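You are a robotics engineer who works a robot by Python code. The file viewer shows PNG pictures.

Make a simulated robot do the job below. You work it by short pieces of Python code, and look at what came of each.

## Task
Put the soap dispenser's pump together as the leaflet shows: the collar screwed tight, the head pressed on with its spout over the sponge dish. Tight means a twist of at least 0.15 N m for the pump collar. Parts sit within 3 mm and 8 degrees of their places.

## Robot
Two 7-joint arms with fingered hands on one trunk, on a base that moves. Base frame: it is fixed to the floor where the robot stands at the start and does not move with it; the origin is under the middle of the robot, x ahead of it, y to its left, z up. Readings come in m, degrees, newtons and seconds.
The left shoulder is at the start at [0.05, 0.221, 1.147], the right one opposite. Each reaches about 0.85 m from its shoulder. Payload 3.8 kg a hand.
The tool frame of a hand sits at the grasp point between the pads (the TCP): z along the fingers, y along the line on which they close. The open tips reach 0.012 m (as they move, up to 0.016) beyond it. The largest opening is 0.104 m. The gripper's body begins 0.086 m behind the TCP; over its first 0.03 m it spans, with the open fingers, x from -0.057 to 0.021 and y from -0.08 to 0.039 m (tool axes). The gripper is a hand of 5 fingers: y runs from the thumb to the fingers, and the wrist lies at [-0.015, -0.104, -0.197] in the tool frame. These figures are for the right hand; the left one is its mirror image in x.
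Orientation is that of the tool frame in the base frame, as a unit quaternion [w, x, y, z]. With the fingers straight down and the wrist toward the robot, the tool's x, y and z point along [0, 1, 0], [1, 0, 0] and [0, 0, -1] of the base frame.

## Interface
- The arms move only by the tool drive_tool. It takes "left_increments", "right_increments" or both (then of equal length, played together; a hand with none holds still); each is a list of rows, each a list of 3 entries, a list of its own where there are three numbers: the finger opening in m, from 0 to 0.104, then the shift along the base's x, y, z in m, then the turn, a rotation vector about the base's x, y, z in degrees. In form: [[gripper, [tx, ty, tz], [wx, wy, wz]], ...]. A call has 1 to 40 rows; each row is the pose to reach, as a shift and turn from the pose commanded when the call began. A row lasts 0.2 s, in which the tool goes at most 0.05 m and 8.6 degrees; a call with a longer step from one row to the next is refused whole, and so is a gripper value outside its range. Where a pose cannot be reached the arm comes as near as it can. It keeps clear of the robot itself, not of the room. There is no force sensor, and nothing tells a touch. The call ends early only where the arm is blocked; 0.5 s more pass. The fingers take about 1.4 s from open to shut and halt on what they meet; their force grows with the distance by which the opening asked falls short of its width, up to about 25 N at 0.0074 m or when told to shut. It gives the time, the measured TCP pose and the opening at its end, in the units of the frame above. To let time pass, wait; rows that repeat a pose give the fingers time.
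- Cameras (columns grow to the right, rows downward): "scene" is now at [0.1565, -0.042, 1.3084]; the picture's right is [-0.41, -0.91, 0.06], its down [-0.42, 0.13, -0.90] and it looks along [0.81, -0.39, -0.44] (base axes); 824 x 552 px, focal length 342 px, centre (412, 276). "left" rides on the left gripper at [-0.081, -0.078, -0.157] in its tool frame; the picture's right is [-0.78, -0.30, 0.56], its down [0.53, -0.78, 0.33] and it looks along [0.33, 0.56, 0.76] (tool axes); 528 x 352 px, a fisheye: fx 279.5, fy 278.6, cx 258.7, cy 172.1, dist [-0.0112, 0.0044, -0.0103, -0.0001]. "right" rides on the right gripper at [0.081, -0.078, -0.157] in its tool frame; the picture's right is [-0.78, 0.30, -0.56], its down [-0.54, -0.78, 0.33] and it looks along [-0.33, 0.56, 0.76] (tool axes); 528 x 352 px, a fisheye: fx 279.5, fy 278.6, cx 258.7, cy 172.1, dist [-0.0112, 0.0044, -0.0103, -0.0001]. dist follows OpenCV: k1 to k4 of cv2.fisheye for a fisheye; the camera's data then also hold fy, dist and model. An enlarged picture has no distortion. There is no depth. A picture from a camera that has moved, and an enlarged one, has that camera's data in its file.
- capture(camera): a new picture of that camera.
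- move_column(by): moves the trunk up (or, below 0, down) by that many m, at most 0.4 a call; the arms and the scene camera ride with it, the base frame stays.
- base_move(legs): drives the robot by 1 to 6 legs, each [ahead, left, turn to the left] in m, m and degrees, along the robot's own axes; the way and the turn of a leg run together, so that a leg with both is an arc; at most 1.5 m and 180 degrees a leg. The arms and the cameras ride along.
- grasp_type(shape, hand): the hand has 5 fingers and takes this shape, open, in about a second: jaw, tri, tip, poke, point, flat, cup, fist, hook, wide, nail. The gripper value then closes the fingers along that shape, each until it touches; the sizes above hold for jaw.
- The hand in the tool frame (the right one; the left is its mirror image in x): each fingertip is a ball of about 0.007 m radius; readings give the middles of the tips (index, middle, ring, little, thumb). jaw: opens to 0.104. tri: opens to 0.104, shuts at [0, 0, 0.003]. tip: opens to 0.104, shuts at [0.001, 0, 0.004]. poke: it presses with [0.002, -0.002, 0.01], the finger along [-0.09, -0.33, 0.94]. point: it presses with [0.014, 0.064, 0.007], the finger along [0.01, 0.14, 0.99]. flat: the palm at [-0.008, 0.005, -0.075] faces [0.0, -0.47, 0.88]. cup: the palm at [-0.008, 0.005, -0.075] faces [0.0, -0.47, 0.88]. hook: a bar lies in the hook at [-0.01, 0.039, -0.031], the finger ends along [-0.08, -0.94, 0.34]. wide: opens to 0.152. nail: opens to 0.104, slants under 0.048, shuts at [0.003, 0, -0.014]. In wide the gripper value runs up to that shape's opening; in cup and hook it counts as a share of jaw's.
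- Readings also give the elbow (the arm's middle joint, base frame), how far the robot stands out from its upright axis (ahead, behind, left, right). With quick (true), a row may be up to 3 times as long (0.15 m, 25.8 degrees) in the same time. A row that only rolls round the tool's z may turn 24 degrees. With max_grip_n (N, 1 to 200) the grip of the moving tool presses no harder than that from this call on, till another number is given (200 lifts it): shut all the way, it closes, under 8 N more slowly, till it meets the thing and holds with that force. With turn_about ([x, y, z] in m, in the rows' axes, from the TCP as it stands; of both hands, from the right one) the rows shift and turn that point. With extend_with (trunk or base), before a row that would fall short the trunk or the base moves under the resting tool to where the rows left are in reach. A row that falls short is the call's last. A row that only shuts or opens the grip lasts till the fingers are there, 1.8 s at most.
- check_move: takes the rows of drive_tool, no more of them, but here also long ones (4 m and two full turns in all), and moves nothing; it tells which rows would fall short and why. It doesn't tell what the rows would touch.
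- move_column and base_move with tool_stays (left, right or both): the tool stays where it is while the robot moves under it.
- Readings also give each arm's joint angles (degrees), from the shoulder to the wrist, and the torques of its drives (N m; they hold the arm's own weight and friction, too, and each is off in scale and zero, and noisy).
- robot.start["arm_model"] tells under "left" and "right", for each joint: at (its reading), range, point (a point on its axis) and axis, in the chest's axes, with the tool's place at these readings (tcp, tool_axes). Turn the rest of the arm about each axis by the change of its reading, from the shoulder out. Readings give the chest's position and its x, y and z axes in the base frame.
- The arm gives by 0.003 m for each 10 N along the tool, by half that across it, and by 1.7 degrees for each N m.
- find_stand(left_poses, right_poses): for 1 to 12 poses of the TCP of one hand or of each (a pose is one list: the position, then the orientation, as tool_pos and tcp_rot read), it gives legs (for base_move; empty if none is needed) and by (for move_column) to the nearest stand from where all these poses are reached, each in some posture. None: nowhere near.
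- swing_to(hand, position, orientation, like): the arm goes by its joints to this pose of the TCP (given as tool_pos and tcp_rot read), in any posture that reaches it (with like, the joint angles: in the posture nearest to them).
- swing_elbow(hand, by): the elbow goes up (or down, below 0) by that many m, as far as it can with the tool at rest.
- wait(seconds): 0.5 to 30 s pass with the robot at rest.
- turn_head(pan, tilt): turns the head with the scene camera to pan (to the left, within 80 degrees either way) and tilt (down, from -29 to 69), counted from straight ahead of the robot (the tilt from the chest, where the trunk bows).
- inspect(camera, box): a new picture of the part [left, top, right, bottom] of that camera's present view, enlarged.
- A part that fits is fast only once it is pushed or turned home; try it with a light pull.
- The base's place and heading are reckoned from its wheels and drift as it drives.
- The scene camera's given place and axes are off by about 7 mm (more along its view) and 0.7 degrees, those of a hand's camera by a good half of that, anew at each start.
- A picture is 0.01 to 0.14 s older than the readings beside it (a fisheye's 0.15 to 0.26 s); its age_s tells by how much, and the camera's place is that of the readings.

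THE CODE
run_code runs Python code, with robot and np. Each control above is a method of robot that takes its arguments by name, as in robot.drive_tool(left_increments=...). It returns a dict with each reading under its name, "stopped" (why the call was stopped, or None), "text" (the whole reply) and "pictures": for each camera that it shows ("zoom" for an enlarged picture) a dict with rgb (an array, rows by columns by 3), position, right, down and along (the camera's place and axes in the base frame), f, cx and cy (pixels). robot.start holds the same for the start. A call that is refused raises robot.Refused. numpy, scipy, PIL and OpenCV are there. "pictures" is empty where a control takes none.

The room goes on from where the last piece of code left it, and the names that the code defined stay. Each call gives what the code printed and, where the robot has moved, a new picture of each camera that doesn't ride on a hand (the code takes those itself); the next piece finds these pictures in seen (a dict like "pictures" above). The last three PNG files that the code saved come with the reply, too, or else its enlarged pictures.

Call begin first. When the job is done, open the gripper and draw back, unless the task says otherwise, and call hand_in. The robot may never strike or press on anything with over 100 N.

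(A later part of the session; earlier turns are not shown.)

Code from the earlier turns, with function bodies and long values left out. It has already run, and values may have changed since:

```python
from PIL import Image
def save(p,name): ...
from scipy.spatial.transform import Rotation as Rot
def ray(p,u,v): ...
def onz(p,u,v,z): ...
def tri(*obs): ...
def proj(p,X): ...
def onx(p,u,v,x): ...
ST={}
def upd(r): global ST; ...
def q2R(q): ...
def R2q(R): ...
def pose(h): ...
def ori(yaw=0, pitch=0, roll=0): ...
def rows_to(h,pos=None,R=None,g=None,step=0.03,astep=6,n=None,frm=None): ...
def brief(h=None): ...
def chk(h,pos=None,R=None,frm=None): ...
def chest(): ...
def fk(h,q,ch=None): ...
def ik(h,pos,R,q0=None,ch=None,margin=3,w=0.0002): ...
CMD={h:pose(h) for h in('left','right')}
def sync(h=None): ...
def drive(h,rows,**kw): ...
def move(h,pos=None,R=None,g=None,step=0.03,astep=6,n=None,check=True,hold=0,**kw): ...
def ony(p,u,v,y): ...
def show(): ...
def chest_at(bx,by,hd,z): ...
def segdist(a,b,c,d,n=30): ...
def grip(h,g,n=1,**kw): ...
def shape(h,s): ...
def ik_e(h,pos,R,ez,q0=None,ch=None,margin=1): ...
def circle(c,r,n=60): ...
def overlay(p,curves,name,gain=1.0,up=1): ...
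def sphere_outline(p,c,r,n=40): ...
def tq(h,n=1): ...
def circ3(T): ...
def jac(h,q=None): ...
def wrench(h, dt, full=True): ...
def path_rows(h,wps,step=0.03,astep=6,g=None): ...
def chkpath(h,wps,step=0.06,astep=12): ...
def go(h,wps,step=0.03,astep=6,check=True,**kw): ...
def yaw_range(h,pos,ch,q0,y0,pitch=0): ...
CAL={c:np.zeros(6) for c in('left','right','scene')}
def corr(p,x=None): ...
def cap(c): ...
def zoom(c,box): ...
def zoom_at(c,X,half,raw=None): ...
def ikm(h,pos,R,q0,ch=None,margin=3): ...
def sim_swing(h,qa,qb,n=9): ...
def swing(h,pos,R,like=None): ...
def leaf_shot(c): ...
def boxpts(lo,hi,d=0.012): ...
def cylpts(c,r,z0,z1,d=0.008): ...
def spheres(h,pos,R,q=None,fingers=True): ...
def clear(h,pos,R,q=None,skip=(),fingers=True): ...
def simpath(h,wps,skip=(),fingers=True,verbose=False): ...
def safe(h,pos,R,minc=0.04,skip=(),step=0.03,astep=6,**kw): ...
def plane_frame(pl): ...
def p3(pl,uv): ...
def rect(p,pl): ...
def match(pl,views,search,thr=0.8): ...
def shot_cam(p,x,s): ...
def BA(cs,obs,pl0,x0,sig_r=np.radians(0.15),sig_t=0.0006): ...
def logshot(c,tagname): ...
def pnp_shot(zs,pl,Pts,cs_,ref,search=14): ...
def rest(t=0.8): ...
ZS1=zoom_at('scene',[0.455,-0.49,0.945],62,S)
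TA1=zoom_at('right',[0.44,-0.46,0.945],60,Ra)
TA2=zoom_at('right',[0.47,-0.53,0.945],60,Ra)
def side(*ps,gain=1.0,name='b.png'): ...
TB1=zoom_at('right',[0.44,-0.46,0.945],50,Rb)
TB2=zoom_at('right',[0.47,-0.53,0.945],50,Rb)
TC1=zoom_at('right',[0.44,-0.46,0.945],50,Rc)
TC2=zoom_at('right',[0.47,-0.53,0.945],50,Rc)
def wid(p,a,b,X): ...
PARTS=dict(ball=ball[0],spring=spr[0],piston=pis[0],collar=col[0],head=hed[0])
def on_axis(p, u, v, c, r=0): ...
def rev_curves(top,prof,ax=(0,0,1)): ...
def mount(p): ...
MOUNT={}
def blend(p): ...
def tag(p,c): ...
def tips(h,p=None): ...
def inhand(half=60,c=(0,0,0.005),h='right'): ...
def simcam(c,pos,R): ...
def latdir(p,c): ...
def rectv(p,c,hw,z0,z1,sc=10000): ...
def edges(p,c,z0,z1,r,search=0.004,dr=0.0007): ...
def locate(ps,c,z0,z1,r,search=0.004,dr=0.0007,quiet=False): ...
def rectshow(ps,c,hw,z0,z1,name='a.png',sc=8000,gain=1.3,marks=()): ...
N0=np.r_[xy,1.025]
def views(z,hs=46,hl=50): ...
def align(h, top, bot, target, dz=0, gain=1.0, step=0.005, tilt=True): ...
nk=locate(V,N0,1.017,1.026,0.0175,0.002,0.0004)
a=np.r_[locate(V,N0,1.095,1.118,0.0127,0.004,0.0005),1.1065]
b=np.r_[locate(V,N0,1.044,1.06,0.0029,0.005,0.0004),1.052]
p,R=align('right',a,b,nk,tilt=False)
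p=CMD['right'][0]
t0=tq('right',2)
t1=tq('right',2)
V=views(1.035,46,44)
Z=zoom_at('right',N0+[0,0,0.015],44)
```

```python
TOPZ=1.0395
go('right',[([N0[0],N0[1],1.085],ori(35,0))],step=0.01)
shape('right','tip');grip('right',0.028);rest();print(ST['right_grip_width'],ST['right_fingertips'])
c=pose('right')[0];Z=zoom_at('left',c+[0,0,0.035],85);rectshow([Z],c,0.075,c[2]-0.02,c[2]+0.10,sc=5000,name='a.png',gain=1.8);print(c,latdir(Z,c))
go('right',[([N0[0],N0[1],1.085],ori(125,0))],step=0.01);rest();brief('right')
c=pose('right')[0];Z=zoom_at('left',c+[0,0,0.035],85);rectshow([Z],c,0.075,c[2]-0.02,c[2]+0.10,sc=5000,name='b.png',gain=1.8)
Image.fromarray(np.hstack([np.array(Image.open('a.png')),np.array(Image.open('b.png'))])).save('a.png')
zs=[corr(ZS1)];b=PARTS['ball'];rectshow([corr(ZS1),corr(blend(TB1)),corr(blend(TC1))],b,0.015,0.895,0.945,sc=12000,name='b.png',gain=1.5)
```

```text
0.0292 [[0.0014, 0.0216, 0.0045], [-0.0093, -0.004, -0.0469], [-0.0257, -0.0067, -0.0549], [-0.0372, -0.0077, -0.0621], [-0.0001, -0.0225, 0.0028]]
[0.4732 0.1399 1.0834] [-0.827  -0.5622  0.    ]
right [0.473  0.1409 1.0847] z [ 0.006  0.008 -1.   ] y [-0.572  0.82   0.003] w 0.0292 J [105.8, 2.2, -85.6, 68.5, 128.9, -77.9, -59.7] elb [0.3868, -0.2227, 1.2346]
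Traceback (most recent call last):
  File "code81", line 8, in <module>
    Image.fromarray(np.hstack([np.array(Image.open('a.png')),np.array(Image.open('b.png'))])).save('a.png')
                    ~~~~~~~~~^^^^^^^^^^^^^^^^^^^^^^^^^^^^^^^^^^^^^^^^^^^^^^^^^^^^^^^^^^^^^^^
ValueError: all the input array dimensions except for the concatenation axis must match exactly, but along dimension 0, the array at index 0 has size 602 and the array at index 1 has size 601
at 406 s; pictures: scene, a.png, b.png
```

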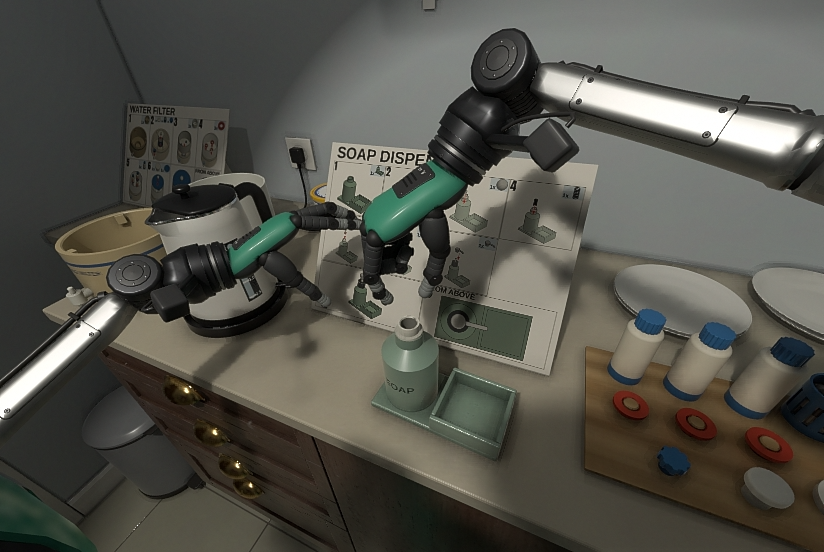

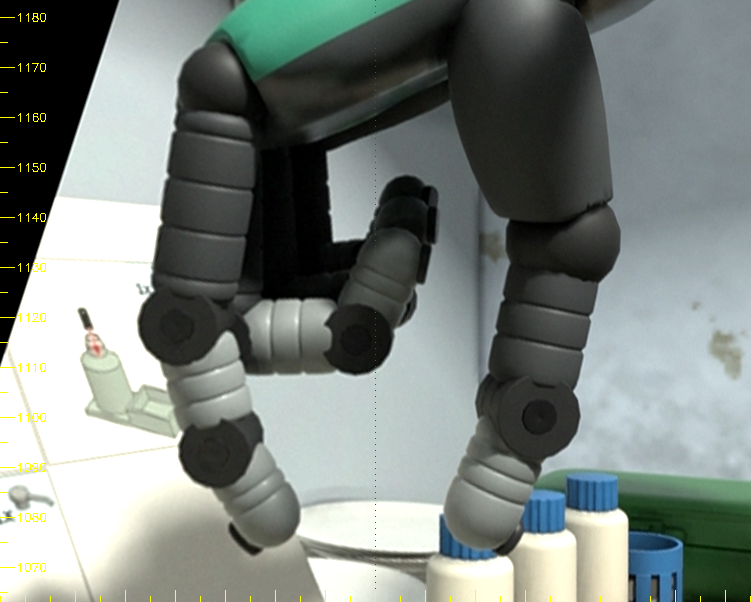

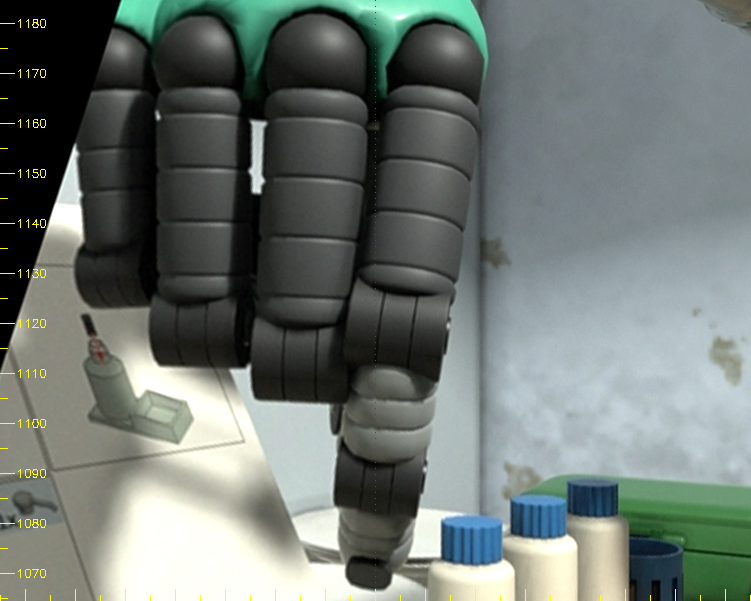

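```python
b=PARTS['ball'];rectshow([corr(ZS1),corr(blend(TB1)),corr(blend(TC1))],b,0.015,0.895,0.945,sc=12000,name='b.png',gain=1.5)
W=[([N0[0],N0[1]-0.02,1.12],ori(80,0)),([0.47,-0.15,1.12],ori(20,0)),([0.45,-0.40,1.08],ori(-20,0)),([b[0],b[1],1.0],ori(-35,0)),([b[0],b[1],0.9315],None)]
print(simpath('right',W,skip=('pump','smalltray','disp'),fingers=False,verbose=True));chkpath('right',W,0.05,10)
```

```text
[0.4744 0.1199 1.12  ] [121.  16. -95.  93. 117. -54.  -6.] 0.0 (0.174, 'leaflet')
[ 0.47 -0.15  1.12] [ 145.   62. -114.  131.   92.  -66.   50.] 0.0 (0.146, 'bigtray')
[ 0.45 -0.4   1.08] [ 146.  102. -117.  134.   70.  -90.   50.] 0.0 (0.093, 'rwall')
[ 0.4273 -0.4357  1.    ] [ 138.  112. -123.  138.   53.  -88.   60.] 0.0 (0.066, 'rwall')
[ 0.4273 -0.4357  0.9315] [ 133.  114. -132.  137.   42.  -78.   64.] 0.0 (0.057, 'rwall')
(0.057, 'rwall')
22 every row is in reach
at 406 s; pictures: scene, b.png
```

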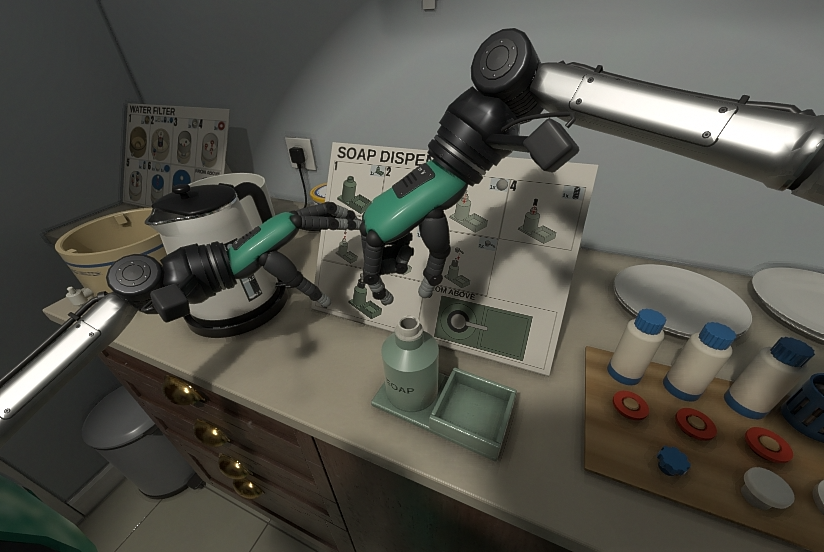

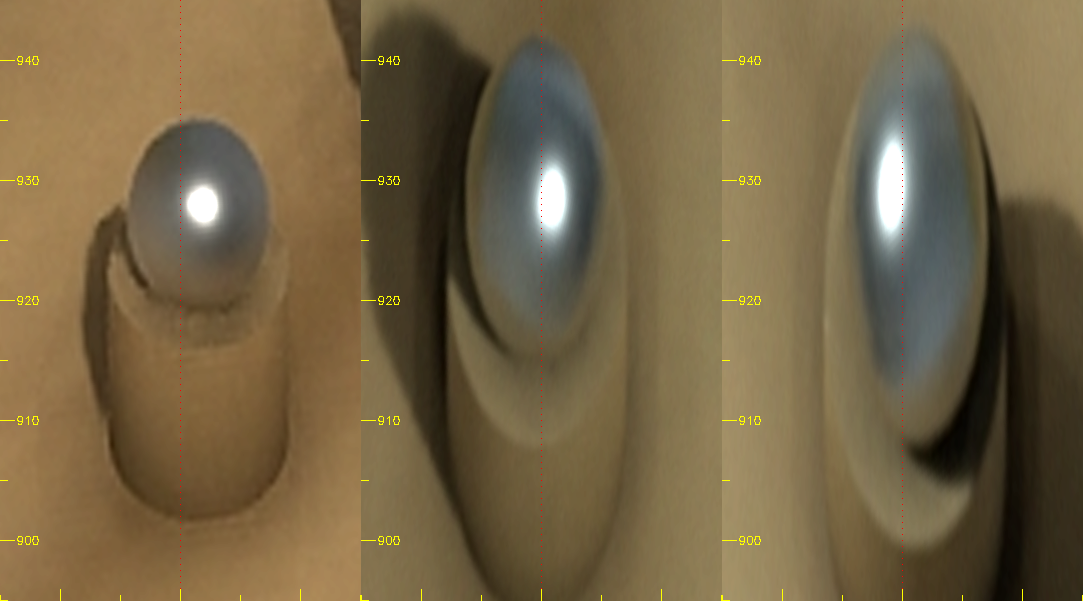

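```python
shape('right','tri');grip('right',0.025);rest(0.5)
b=np.array([0.4268,-0.4352,0.9275]);Rg=ori(-30,2)
go('right',[([N0[0],N0[1]-0.02,1.12],ori(80,0)),([0.47,-0.15,1.12],ori(20,0))],step=0.03,astep=7)
go('right',[([0.45,-0.40,1.08],ori(-20,0)),([b[0],b[1],1.0],Rg)],step=0.03);brief('right')
upd(robot.turn_head(pan=-58,tilt=35))
go('right',[([b[0],b[1],0.96],Rg)],step=0.01);rest();brief('right');print(ST['right_grip_width'],ST['right_fingertips'])
ZA=zoom_at('right',b+[0,0,0.01],50);ZS=zoom_at('scene',b+[0.0,-0.02,0.02],46);T=tips('right',ZA)
overlay(ZS,[sphere_outline(ZS,b,0.0059)]+[sphere_outline(ZS,T[i],0.007) for i in(0,1,4)],'a.png',1.2);overlay(ZA,[sphere_outline(ZA,b,0.0059)]+[sphere_outline(ZA,T[i],0.007) for i in(0,1,4)],'b.png',1.3,1.5)
```

```text
right [ 0.4273 -0.4359  0.9996] z [ 0.032 -0.019 -0.999] y [ 0.868 -0.496  0.037] w 0.0252 J [134.0, 114.5, -118.0, 140.0, 53.2, -83.6, 55.0] elb [0.0303, -0.5159, 1.1041]
right [ 0.4271 -0.4352  0.9608] z [ 0.031 -0.021 -0.999] y [ 0.868 -0.496  0.037] w 0.0252 J [131.1, 116.0, -123.8, 139.8, 46.5, -77.9, 57.1] elb [0.0213, -0.5134, 1.1056]
0.0252 [[0.0087, 0.0191, 0.0034], [-0.0076, 0.0201, 0.0042], [-0.0257, -0.0067, -0.0549], [-0.0358, -0.0073, -0.0604], [0.0001, -0.0203, 0.0031]]
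at 421 s; pictures: scene, a.png, b.png
```

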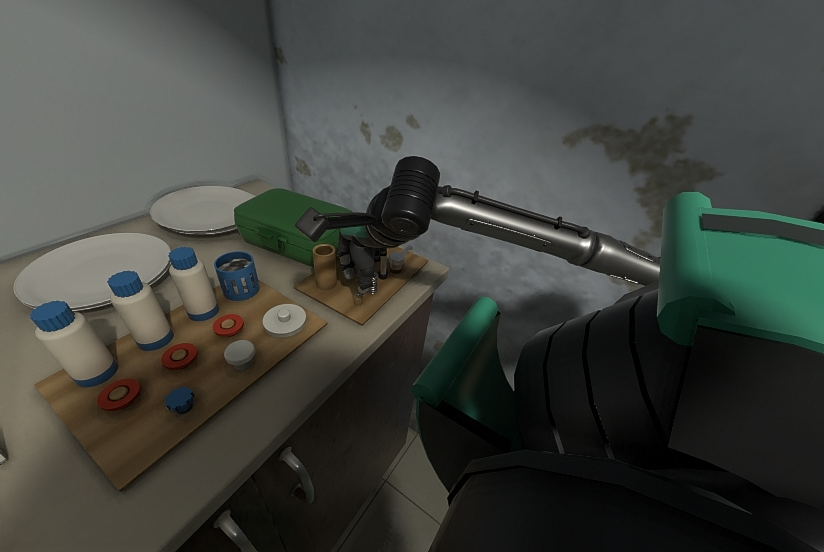

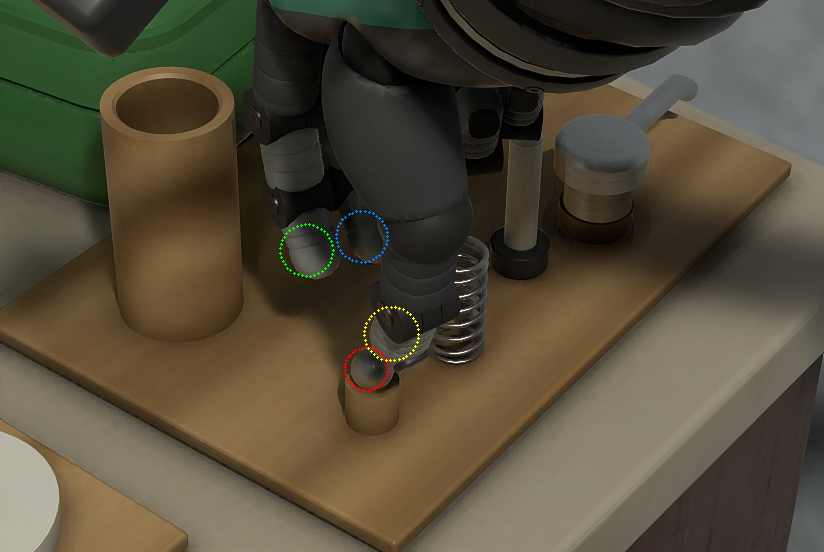

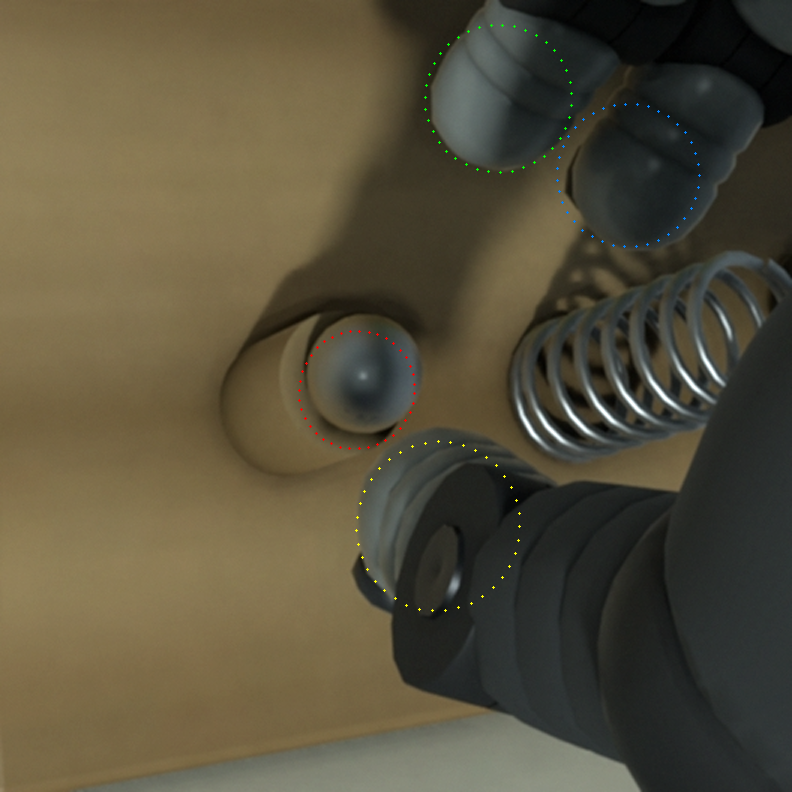

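```python
OLD={k:corr(blend(v)) for k,v in dict(TA1=TA1,TA2=TA2,TB1=TB1,TB2=TB2,TC1=TC1,TC2=TC2).items()};ZS1=corr(ZS1)
bb=tri((ZS1,375.5,408),(OLD['TA1'],189,279),(OLD['TB1'],174.5,334),(OLD['TC1'],187,194.5),(ZA,365/1.5,373/1.5),(ZS,371.5,369));print(bb)
b1=onz(ZA,365/1.5,373/1.5,bb[0][2]);print(b1,ZA['tools']['right'][0],CMD['right'][0])
b=(b1+bb[0])/2
tgt=b-Rg.apply([0.0002,0.001,0.0]);tgt[2]=b[2]+0.0037+0.0008;print(tgt)
go('right',[(tgt+[0,0,0.008],Rg)],step=0.005);rest();brief('right')
ZA=zoom_at('right',b+[0,0,0.003],50);ZS=zoom_at('scene',b+[0.0,-0.02,0.02],46);T=tips('right',ZA);print(ZA['tools']['right'][0],CMD['right'][0])
overlay(ZS,[sphere_outline(ZS,b,0.0059)]+[sphere_outline(ZS,T[i],0.007) for i in(0,1,4)],'a.png',1.5);overlay(ZA,[sphere_outline(ZA,b,0.0059)]+[sphere_outline(ZA,T[i],0.007) for i in(0,1,4)],'b.png',1.3,1.5)
```

```text
(array([ 0.4275, -0.4369,  0.9263]), [0.001, 0.0009, 0.0004, 0.001, 0.0011, 0.001])
[ 0.4286 -0.4372  0.9263] [ 0.4275 -0.4346  0.9605] [ 0.4268 -0.4352  0.96  ]
[ 0.4271 -0.4367  0.9308]
right [ 0.4255 -0.4359  0.9386] z [ 0.031 -0.021 -0.999] y [ 0.868 -0.496  0.037] w 0.0252 J [126.5, 115.9, -123.9, 139.6, 43.9, -74.0, 59.1] elb [0.0169, -0.5127, 1.108]
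[ 0.4253 -0.4351  0.9386] [ 0.4271 -0.4367  0.9388]
at 423 s; pictures: scene, a.png, b.png
```

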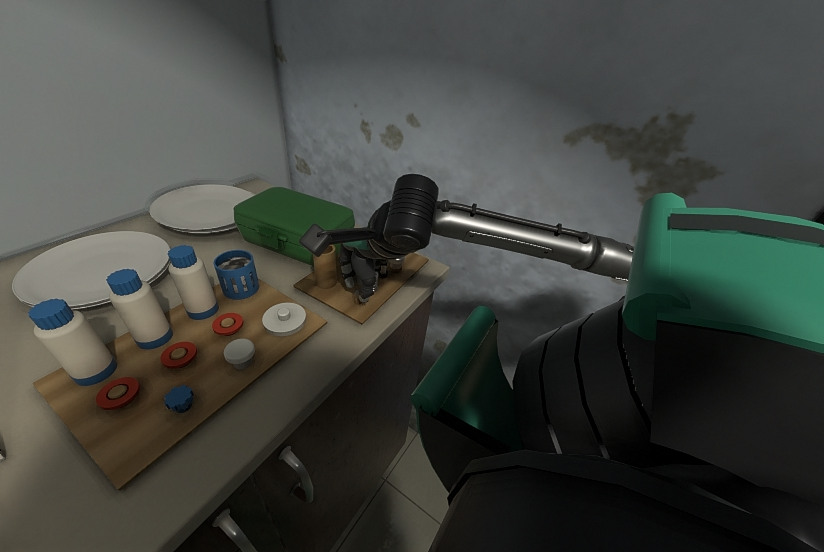

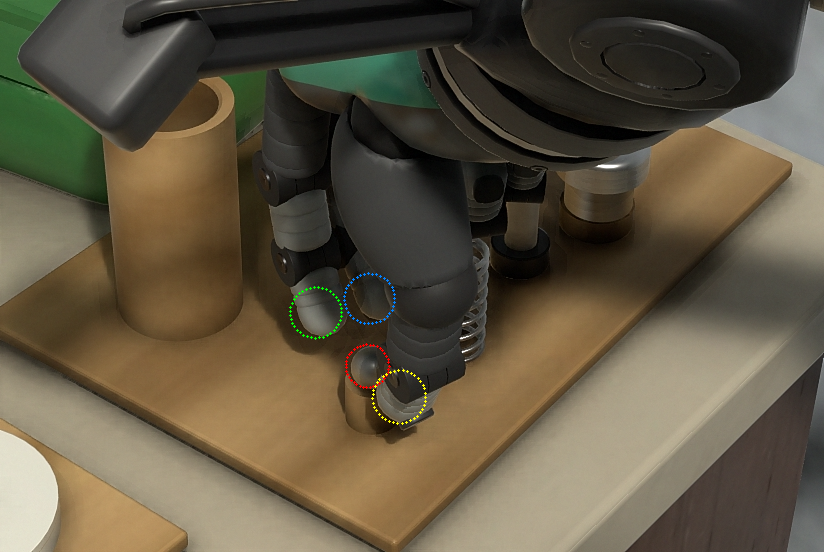

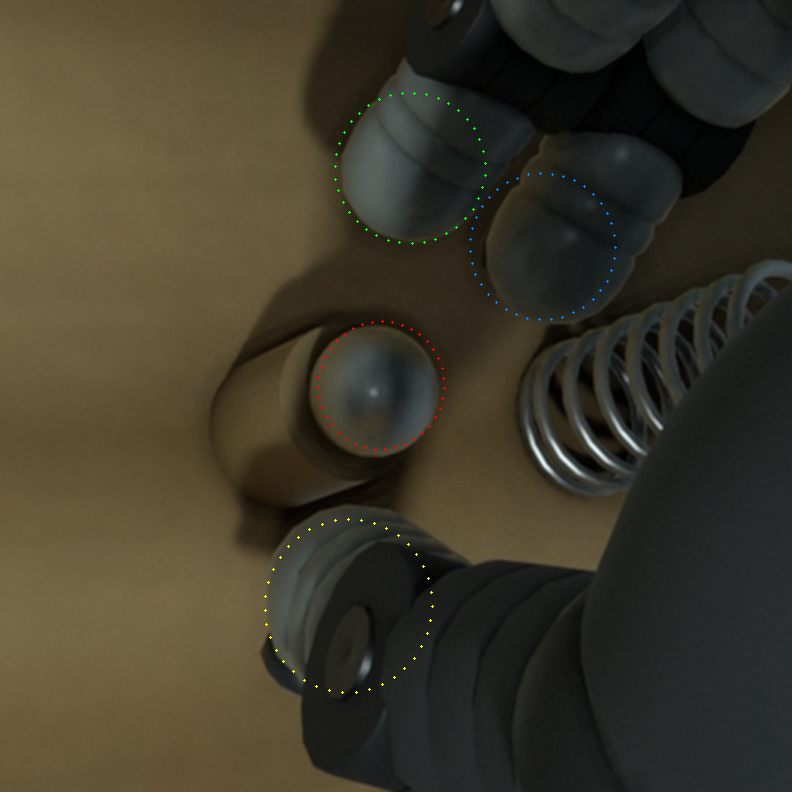

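```python
def in_tool(p,X,h='right'):
    t,R=p['tools'][h];return R.inv().apply(np.array(X)-t)
b1=onz(ZA,375/1.5,392/1.5,b[2]);print(b1,in_tool(ZA,b1))
d=b1-ZA['tools']['right'][0]-Rg.apply([0.0002,0.001,0.0])
p=CMD['right'][0]+[d[0],d[1],-0.0078];print(p)
go('right',[(p,Rg)],step=0.003);rest();brief('right')
ZA=zoom_at('right',b+[0,0,0.003],50);ZS=zoom_at('scene',b+[0.0,-0.02,0.02],46);T=tips('right',ZA);print(ZA['tools']['right'][0],CMD['right'][0],T[[0,1,4]])
t,R=ZA['tools']['right'];want=t+R.apply([0.0002,0.001,0.0045])
overlay(ZS,[sphere_outline(ZS,b,0.0059)]+[sphere_outline(ZS,T[i],0.007) for i in(0,1,4)],'a.png',1.5);overlay(ZA,[sphere_outline(ZA,want,0.0059)]+[sphere_outline(ZA,T[i],0.007) for i in(0,1,4)],'b.png',1.5,1.5)
```

```text
[ 0.4274 -0.4363  0.9263] [0.0001 0.0019 0.0124]
[ 0.4282 -0.4375  0.931 ]
right [ 0.4267 -0.4369  0.932 ] z [ 0.031 -0.021 -0.999] y [ 0.868 -0.496  0.037] w 0.0252 J [122.6, 114.6, -122.8, 138.9, 42.9, -71.6, 61.1] elb [0.016, -0.515, 1.1184]
[ 0.427  -0.4362  0.9316] [ 0.4282 -0.4375  0.931 ] [[ 0.448  -0.4382  0.9288]
 [ 0.4408 -0.4528  0.9281]
 [ 0.4096 -0.4261  0.9277]]
at 425 s; pictures: scene, a.png, b.png
```

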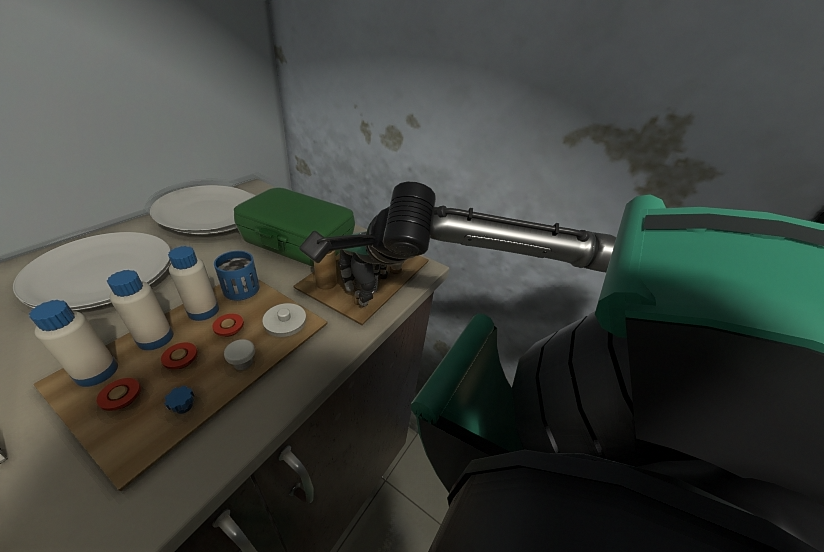

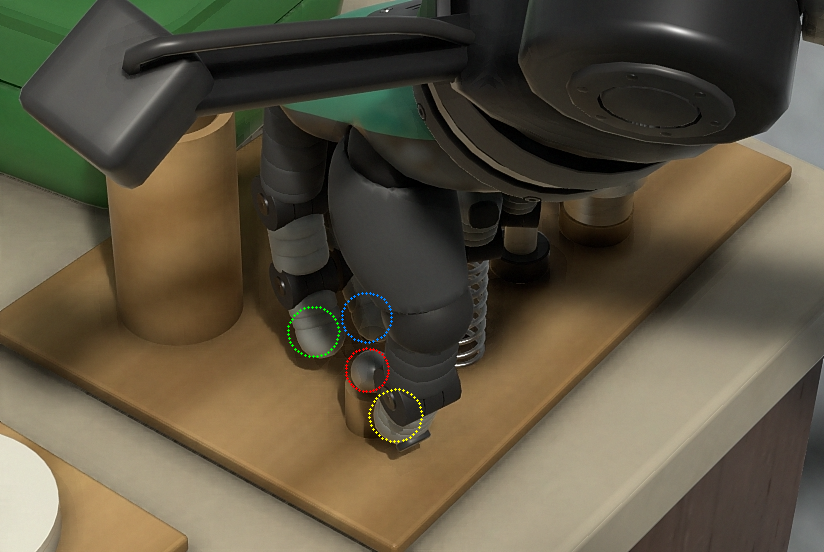

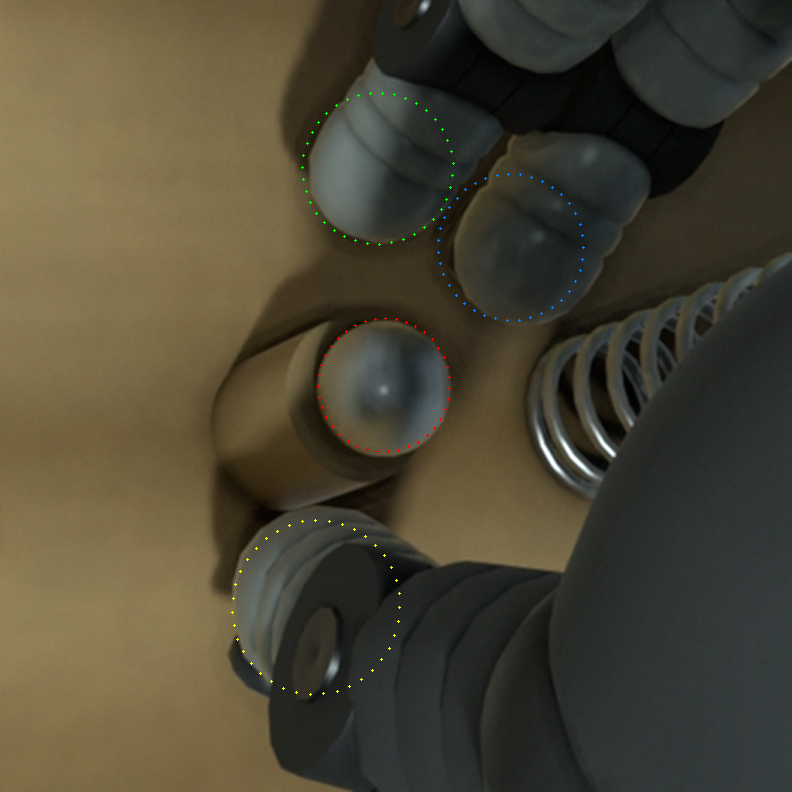

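```python
move('right',CMD['right'][0]+[0,0,-0.0005]);rest(0.5)
grip('right',0.0,max_grip_n=3);rest(0.5);print(ST['right_grip_width'],ST['right_fingertips'],circ3(ST['right_fingertips']))
I1=inhand(44)
move('right',CMD['right'][0]+[0,0,0.010],step=0.004);rest(0.5);print(ST['right_grip_width'],ST['right_fingertips'],circ3(ST['right_fingertips']))
I2=inhand(44);side(I1,I2,gain=1.7);overlay(zoom_at('scene',b+[0.0,-0.02,0.02],46),[],'a.png',1.6)
```

```text
0.0044 [[0.009, 0.0085, 0.0042], [-0.0082, 0.0081, 0.0041], [-0.0249, -0.0062, -0.0597], [-0.0362, -0.0075, -0.0661], [0.0002, -0.0111, 0.0019]] (array([0.0006, 0.0005]), np.float64(0.011610579157262645))
0.0042 [[0.009, 0.0085, 0.0042], [-0.0082, 0.0081, 0.0041], [-0.0249, -0.0062, -0.0597], [-0.0362, -0.0075, -0.0661], [0.0002, -0.0111, 0.0019]] (array([0.0006, 0.0005]), np.float64(0.011610579157262645))
at 429 s; pictures: scene, b.png, a.png
```

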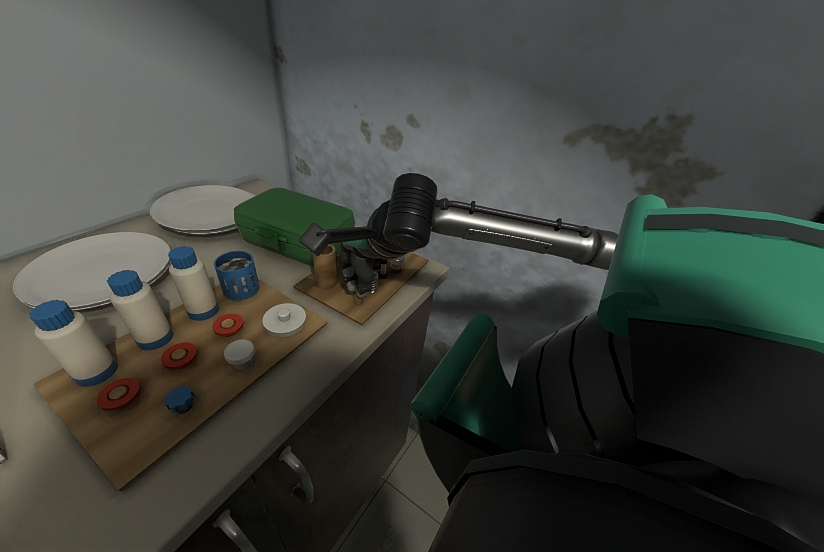

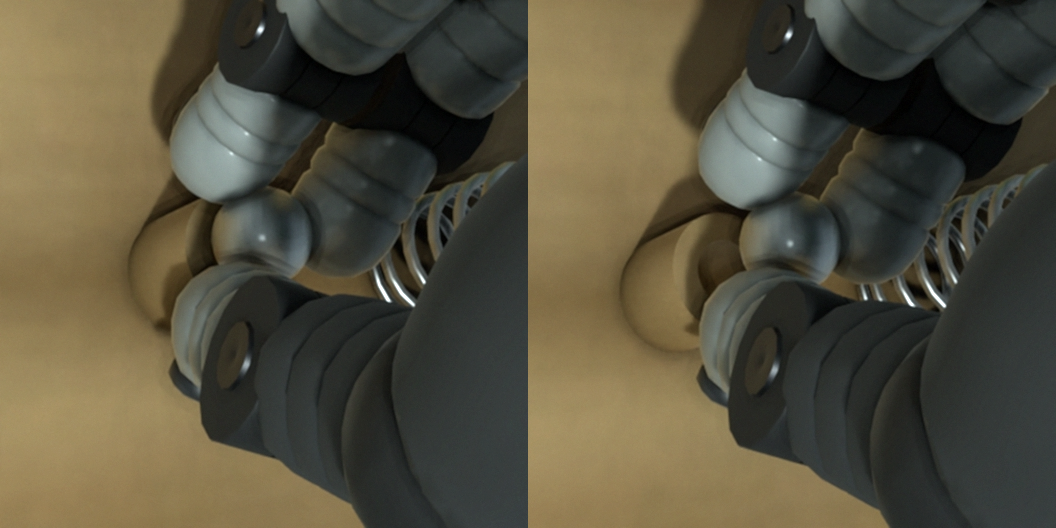

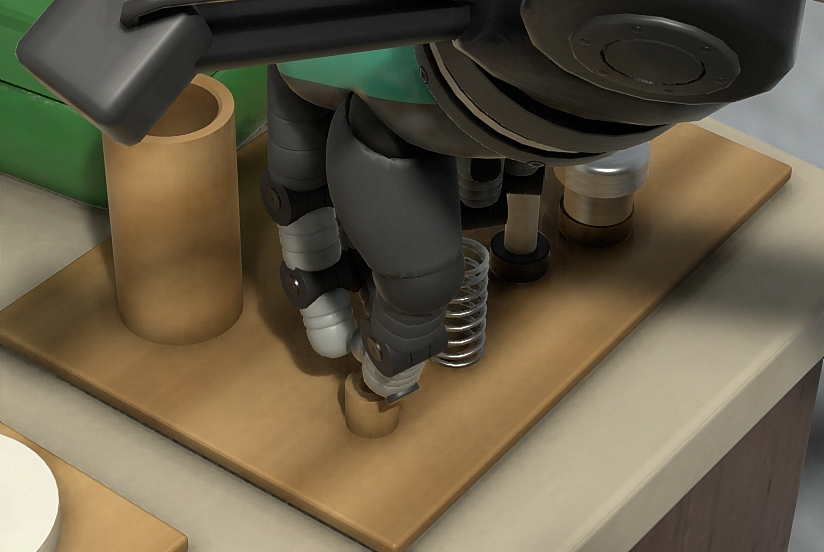

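```python
go('right',[([b[0],b[1],1.0],Rg),([0.46,-0.38,1.07],ori(-15,1)),([0.475,-0.15,1.11],ori(25,0))],step=0.025)
print(ST['right_grip_width'])
go('right',[([N0[0],0.05,1.10],ori(65,0)),([N0[0],N0[1],1.085],ori(75,0)),([N0[0],N0[1],1.06],ori(75,0))],step=0.02)
upd(robot.turn_head(pan=22,tilt=30));rest(0.5);brief('right');print(ST['right_fingertips'])
V=views(1.05,46,44);rectshow(V,N0,0.03,1.015,1.08,sc=8000,marks=(0.0059,),name='a.png');I3=inhand(44);side(I2,I3,gain=1.5)
```

```text
0.0042
right [0.4737 0.1414 1.0596] z [ 0.002  0.002 -1.   ] y [0.26  0.966 0.002] w 0.0042 J [114.9, 13.6, -96.3, 96.0, 103.6, -49.6, 6.8] elb [0.3809, -0.2811, 1.2674]
[[0.009, 0.0085, 0.0042], [-0.0082, 0.0081, 0.0041], [-0.0249, -0.0062, -0.0597], [-0.0362, -0.0075, -0.0661], [0.0002, -0.0111, 0.0019]]
at 440 s; pictures: scene, a.png, b.png
```

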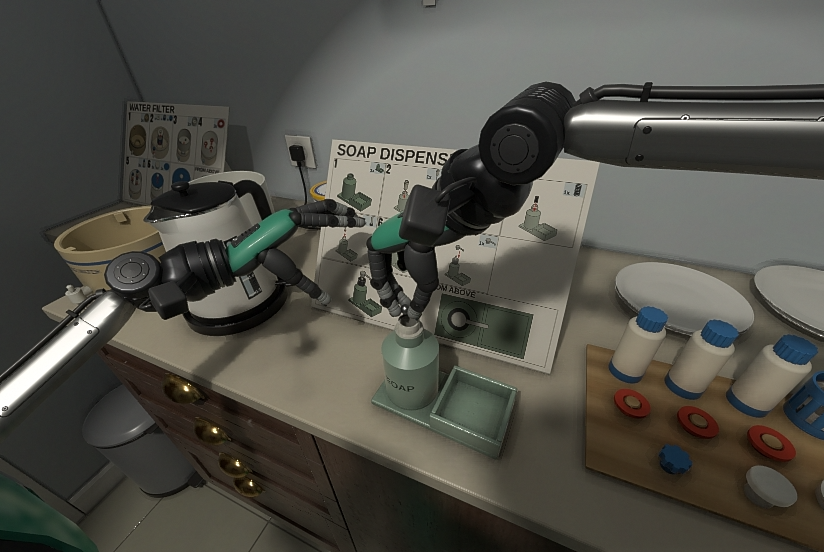

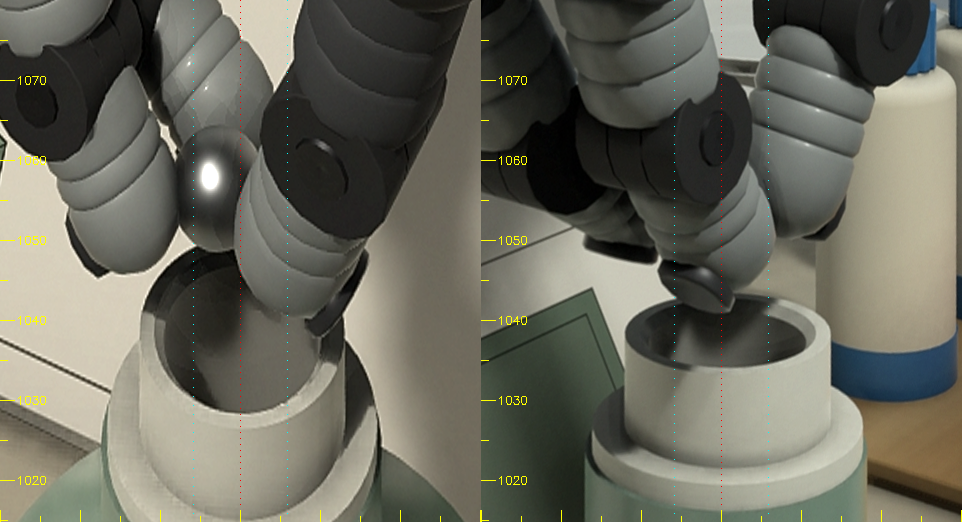

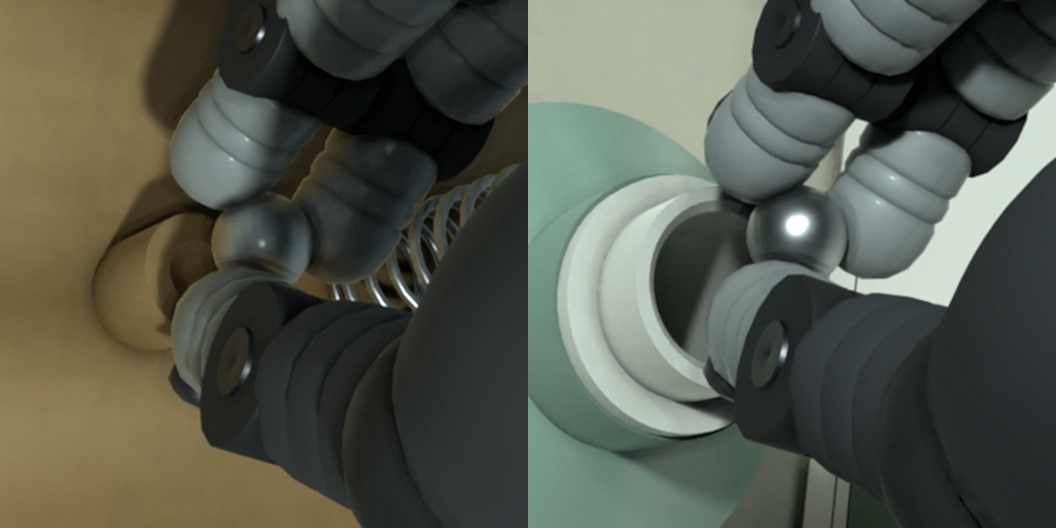

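```python
move('right',CMD['right'][0]+[0.0003,-0.0024,-0.0065],step=0.003);rest(0.6);brief('right')
V=views(1.05,46,44);rectshow(V,N0,0.03,1.015,1.08,sc=8000,marks=(0.0059,),name='a.png')
```

```text
right [0.4747 0.1387 1.0538] z [ 0.002  0.002 -1.   ] y [0.26  0.966 0.002] w 0.0042 J [114.4, 14.1, -96.7, 96.6, 103.0, -49.1, 6.9] elb [0.3795, -0.2847, 1.2644]
at 442 s; pictures: scene, a.png
```

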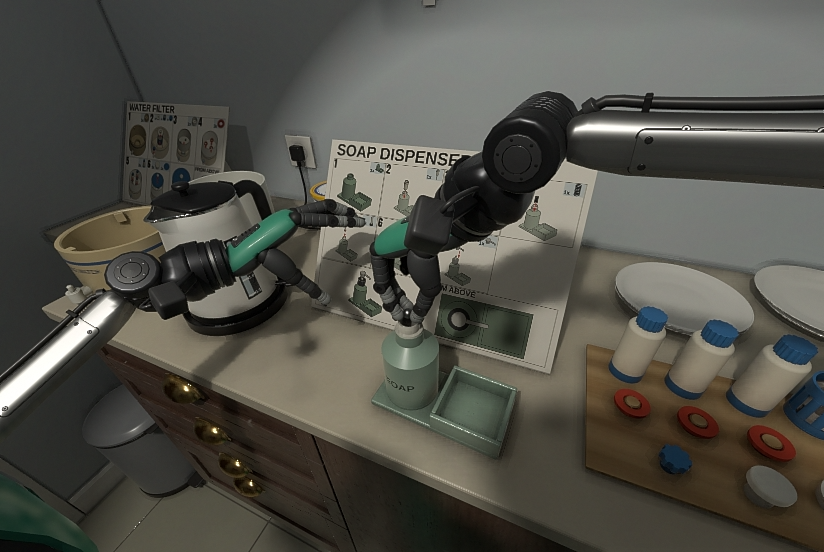

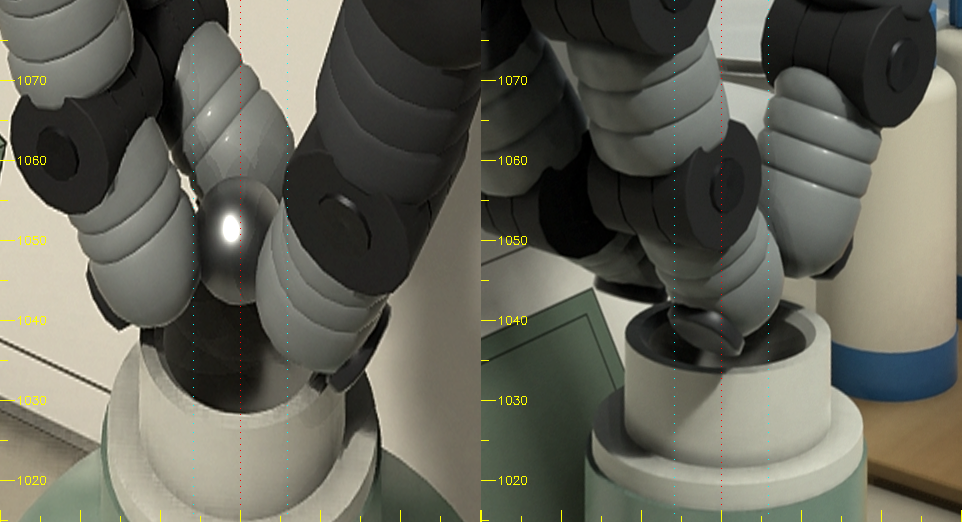

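```python
move('right',CMD['right'][0]+[0,0,-0.001]);rest(0.5)
grip('right',0.02);rest(1.0)
V=views(1.05,46,44);rectshow(V,N0,0.03,1.015,1.08,sc=8000,marks=(0.0059,),name='a.png')
def look_down(z=1.075):
    R=ori(50,0);off=R.apply(MOUNT['right'][0]+CAL['right'][3:]);p=CMD['right'][0]
    pos=[N0[0]-off[0],N0[1]-off[1],z]
    go('right',[([p[0],p[1],max(z,p[2])],None),(pos,R)],step=0.02,check=True);rest()
    return zoom_at('right',np.r_[N0[:2],1.03],44)
R=ori(20,0);off=R.apply(MOUNT['right'][0]+CAL['right'][3:]);print(N0-off, clear('right',[N0[0]-off[0],N0[1]-off[1],1.08],R,fingers=True))
R=ori(50,0);off=R.apply(MOUNT['right'][0]+CAL['right'][3:]);print(N0-off, clear('right',[N0[0]-off[0],N0[1]-off[1],1.08],R,fingers=True))
R=ori(0,0);off=R.apply(MOUNT['right'][0]+CAL['right'][3:]);print(N0-off, clear('right',[N0[0]-off[0],N0[1]-off[1],1.08],R,fingers=True))
```

```text
[0.5701 0.093  0.8723] (0.022, 'leaflet')
[0.5807 0.1472 0.8723] (0.019, 'leaflet')
[0.5483 0.0631 0.8723] (0.045, 'leaflet')
at 445 s; pictures: scene, a.png
```

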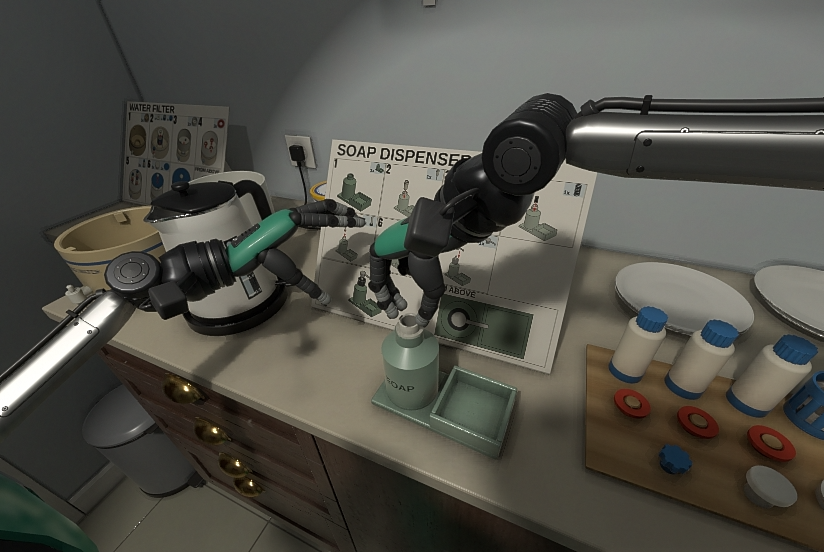

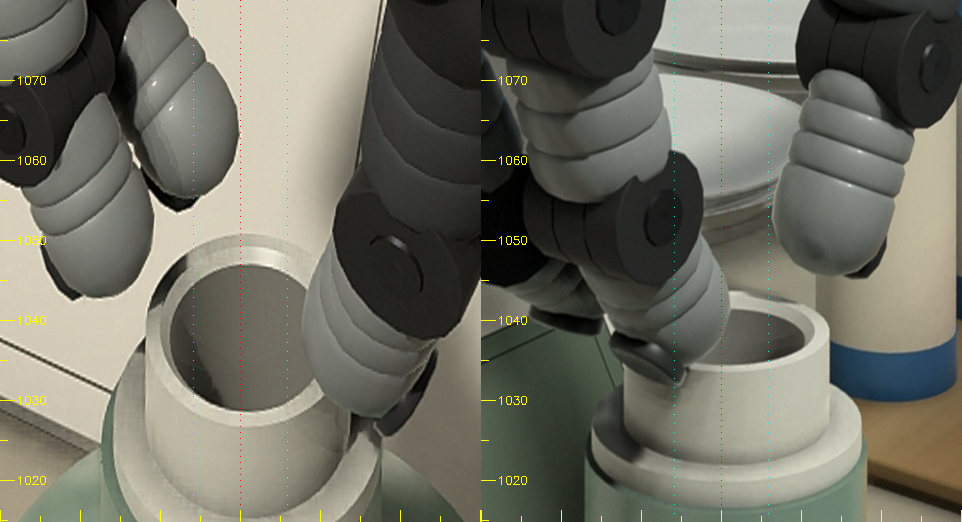

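```python
def look_down(z=1.095):
    R=ori(0,0);off=R.apply(MOUNT['right'][0]+CAL['right'][3:]);p=CMD['right'][0]
    pos=[N0[0]-off[0],N0[1]-off[1],z]
    go('right',[([p[0],p[1],max(z,p[2])],None),(pos,R)],step=0.02,check=True);rest()
    return zoom_at('right',np.r_[N0[:2],1.03],44)
Z=look_down();overlay(Z,[circle(np.r_[N0[:2],TOPZ],0.0097)],'a.png',1.6,1.5);brief('right')
V=views(1.035,46,44);locate(V,N0,1.034,1.041,0.0127,0.002,0.0004);locate(V,N0,1.012,1.02,0.0175,0.002,0.0003);rectshow(V,N0,0.03,1.0,1.06,sc=8000,marks=(0.0127,),name='b.png')
```

```text
right [0.5463 0.0641 1.0952] z [-0.001 -0.007 -1.   ] y [ 1.    -0.001 -0.001] w 0.0196 J [135.9, 7.6, -110.8, 95.1, 91.0, -69.4, 86.0] elb [0.3348, -0.2495, 1.3588]
z 1.034 1.041 lat mm [1.  0.8] r mm [12.8 12.8] xy [0.4742 0.1387]
z 1.012 1.02 lat mm [0.1 0.6] r mm [17.55 17.65] xy [0.4739 0.1396]
at 450 s; pictures: scene, a.png, b.png
```

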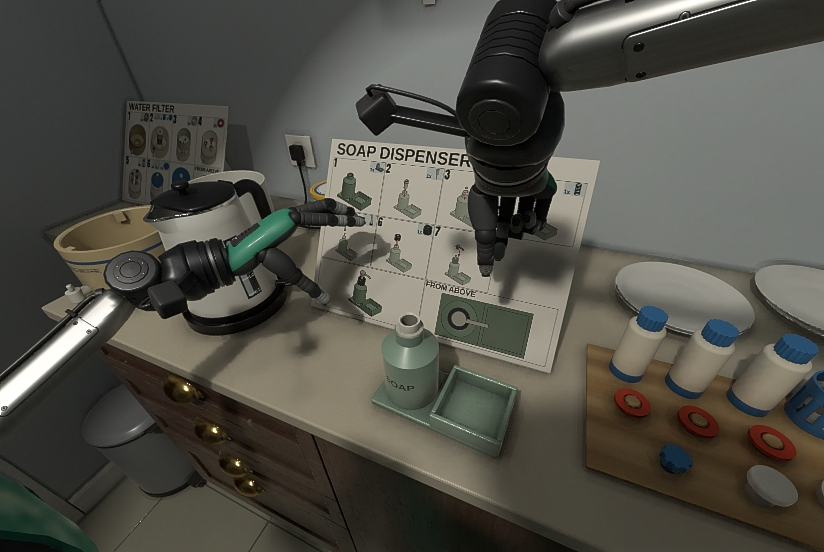

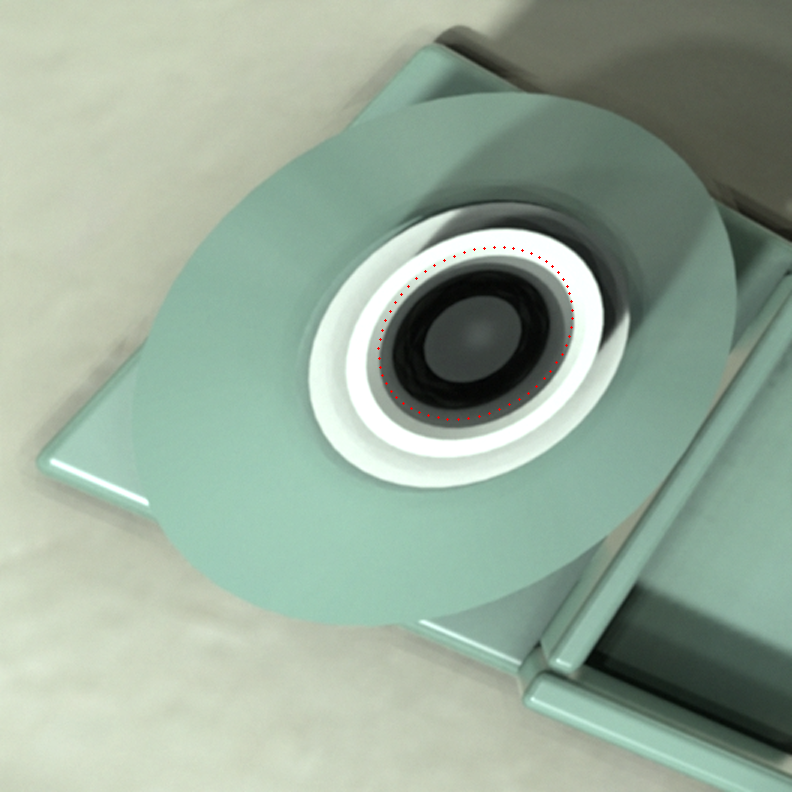

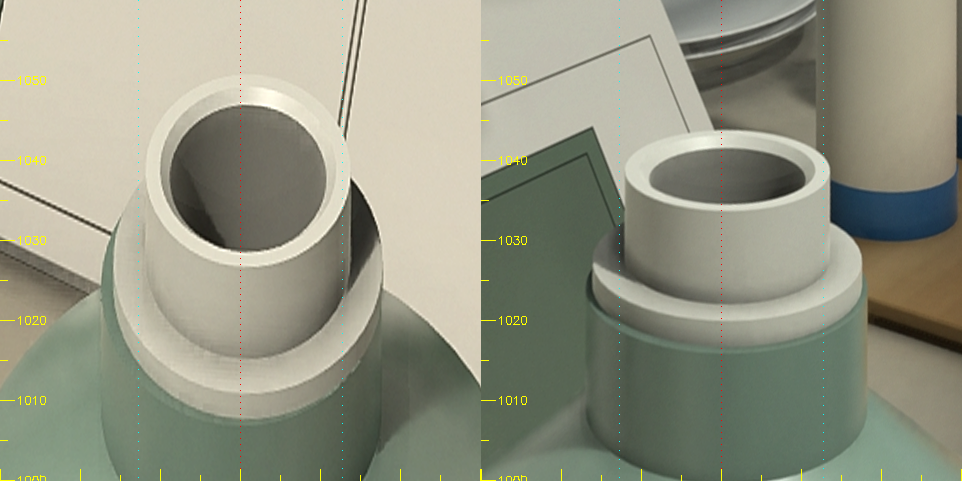

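```python
sp=tri((ZS1,443,326),(OLD['TA1'],346,312),(OLD['TC1'],258,333));print(sp);sp=sp[0]
grip('right',0.03);rest(0.5)
Rg=ori(0,1)
go('right',[([0.49,-0.15,1.11],ori(10,0)),([0.45,-0.42,1.07],Rg),([sp[0],sp[1],1.01],Rg)],step=0.03)
upd(robot.turn_head(pan=-58,tilt=35))
go('right',[([sp[0],sp[1],0.968],Rg)],step=0.01);rest();brief('right');print(ST['right_grip_width'],ST['right_fingertips'])
SPR=[(0,0.008),(-0.036,0.008)]
def both(X,curves,ga=1.4,gb=1.4,sh=(0,0,0)):
    ZA=zoom_at('right',X,50);ZS=zoom_at('scene',np.array(X)+sh,46);T=tips('right',ZA);print('tcp',ZA['tools']['right'][0],'cmd',CMD['right'][0])
    overlay(ZS,curves+[sphere_outline(ZS,T[i],0.007) for i in(0,1,4)],'a.png',ga);overlay(ZA,curves+[sphere_outline(ZA,T[i],0.007) for i in(0,1,4)],'b.png',gb,1.5);return ZS,ZA
ZS,ZA=both(sp,rev_curves(sp,SPR))
```

```text
(array([ 0.4271, -0.4754,  0.9444]), [0.0004, 0.0004, 0.0001])
right [ 0.427  -0.4756  0.9685] z [ 0.024 -0.004 -1.   ] y [ 1.    -0.003  0.024] w 0.0286 J [136.6, 123.9, -119.8, 127.1, 71.3, -68.7, 6.6] elb [-0.0031, -0.496, 1.0729]
0.0286 [[0.0082, 0.0215, 0.003], [-0.008, 0.0213, 0.0042], [-0.0247, -0.0074, -0.0556], [-0.0365, -0.0079, -0.0617], [-0.0002, -0.0226, 0.0023]]
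tcp [ 0.4265 -0.4749  0.9686] cmd [ 0.4271 -0.4754  0.968 ]
at 460 s; pictures: scene, a.png, b.png
```

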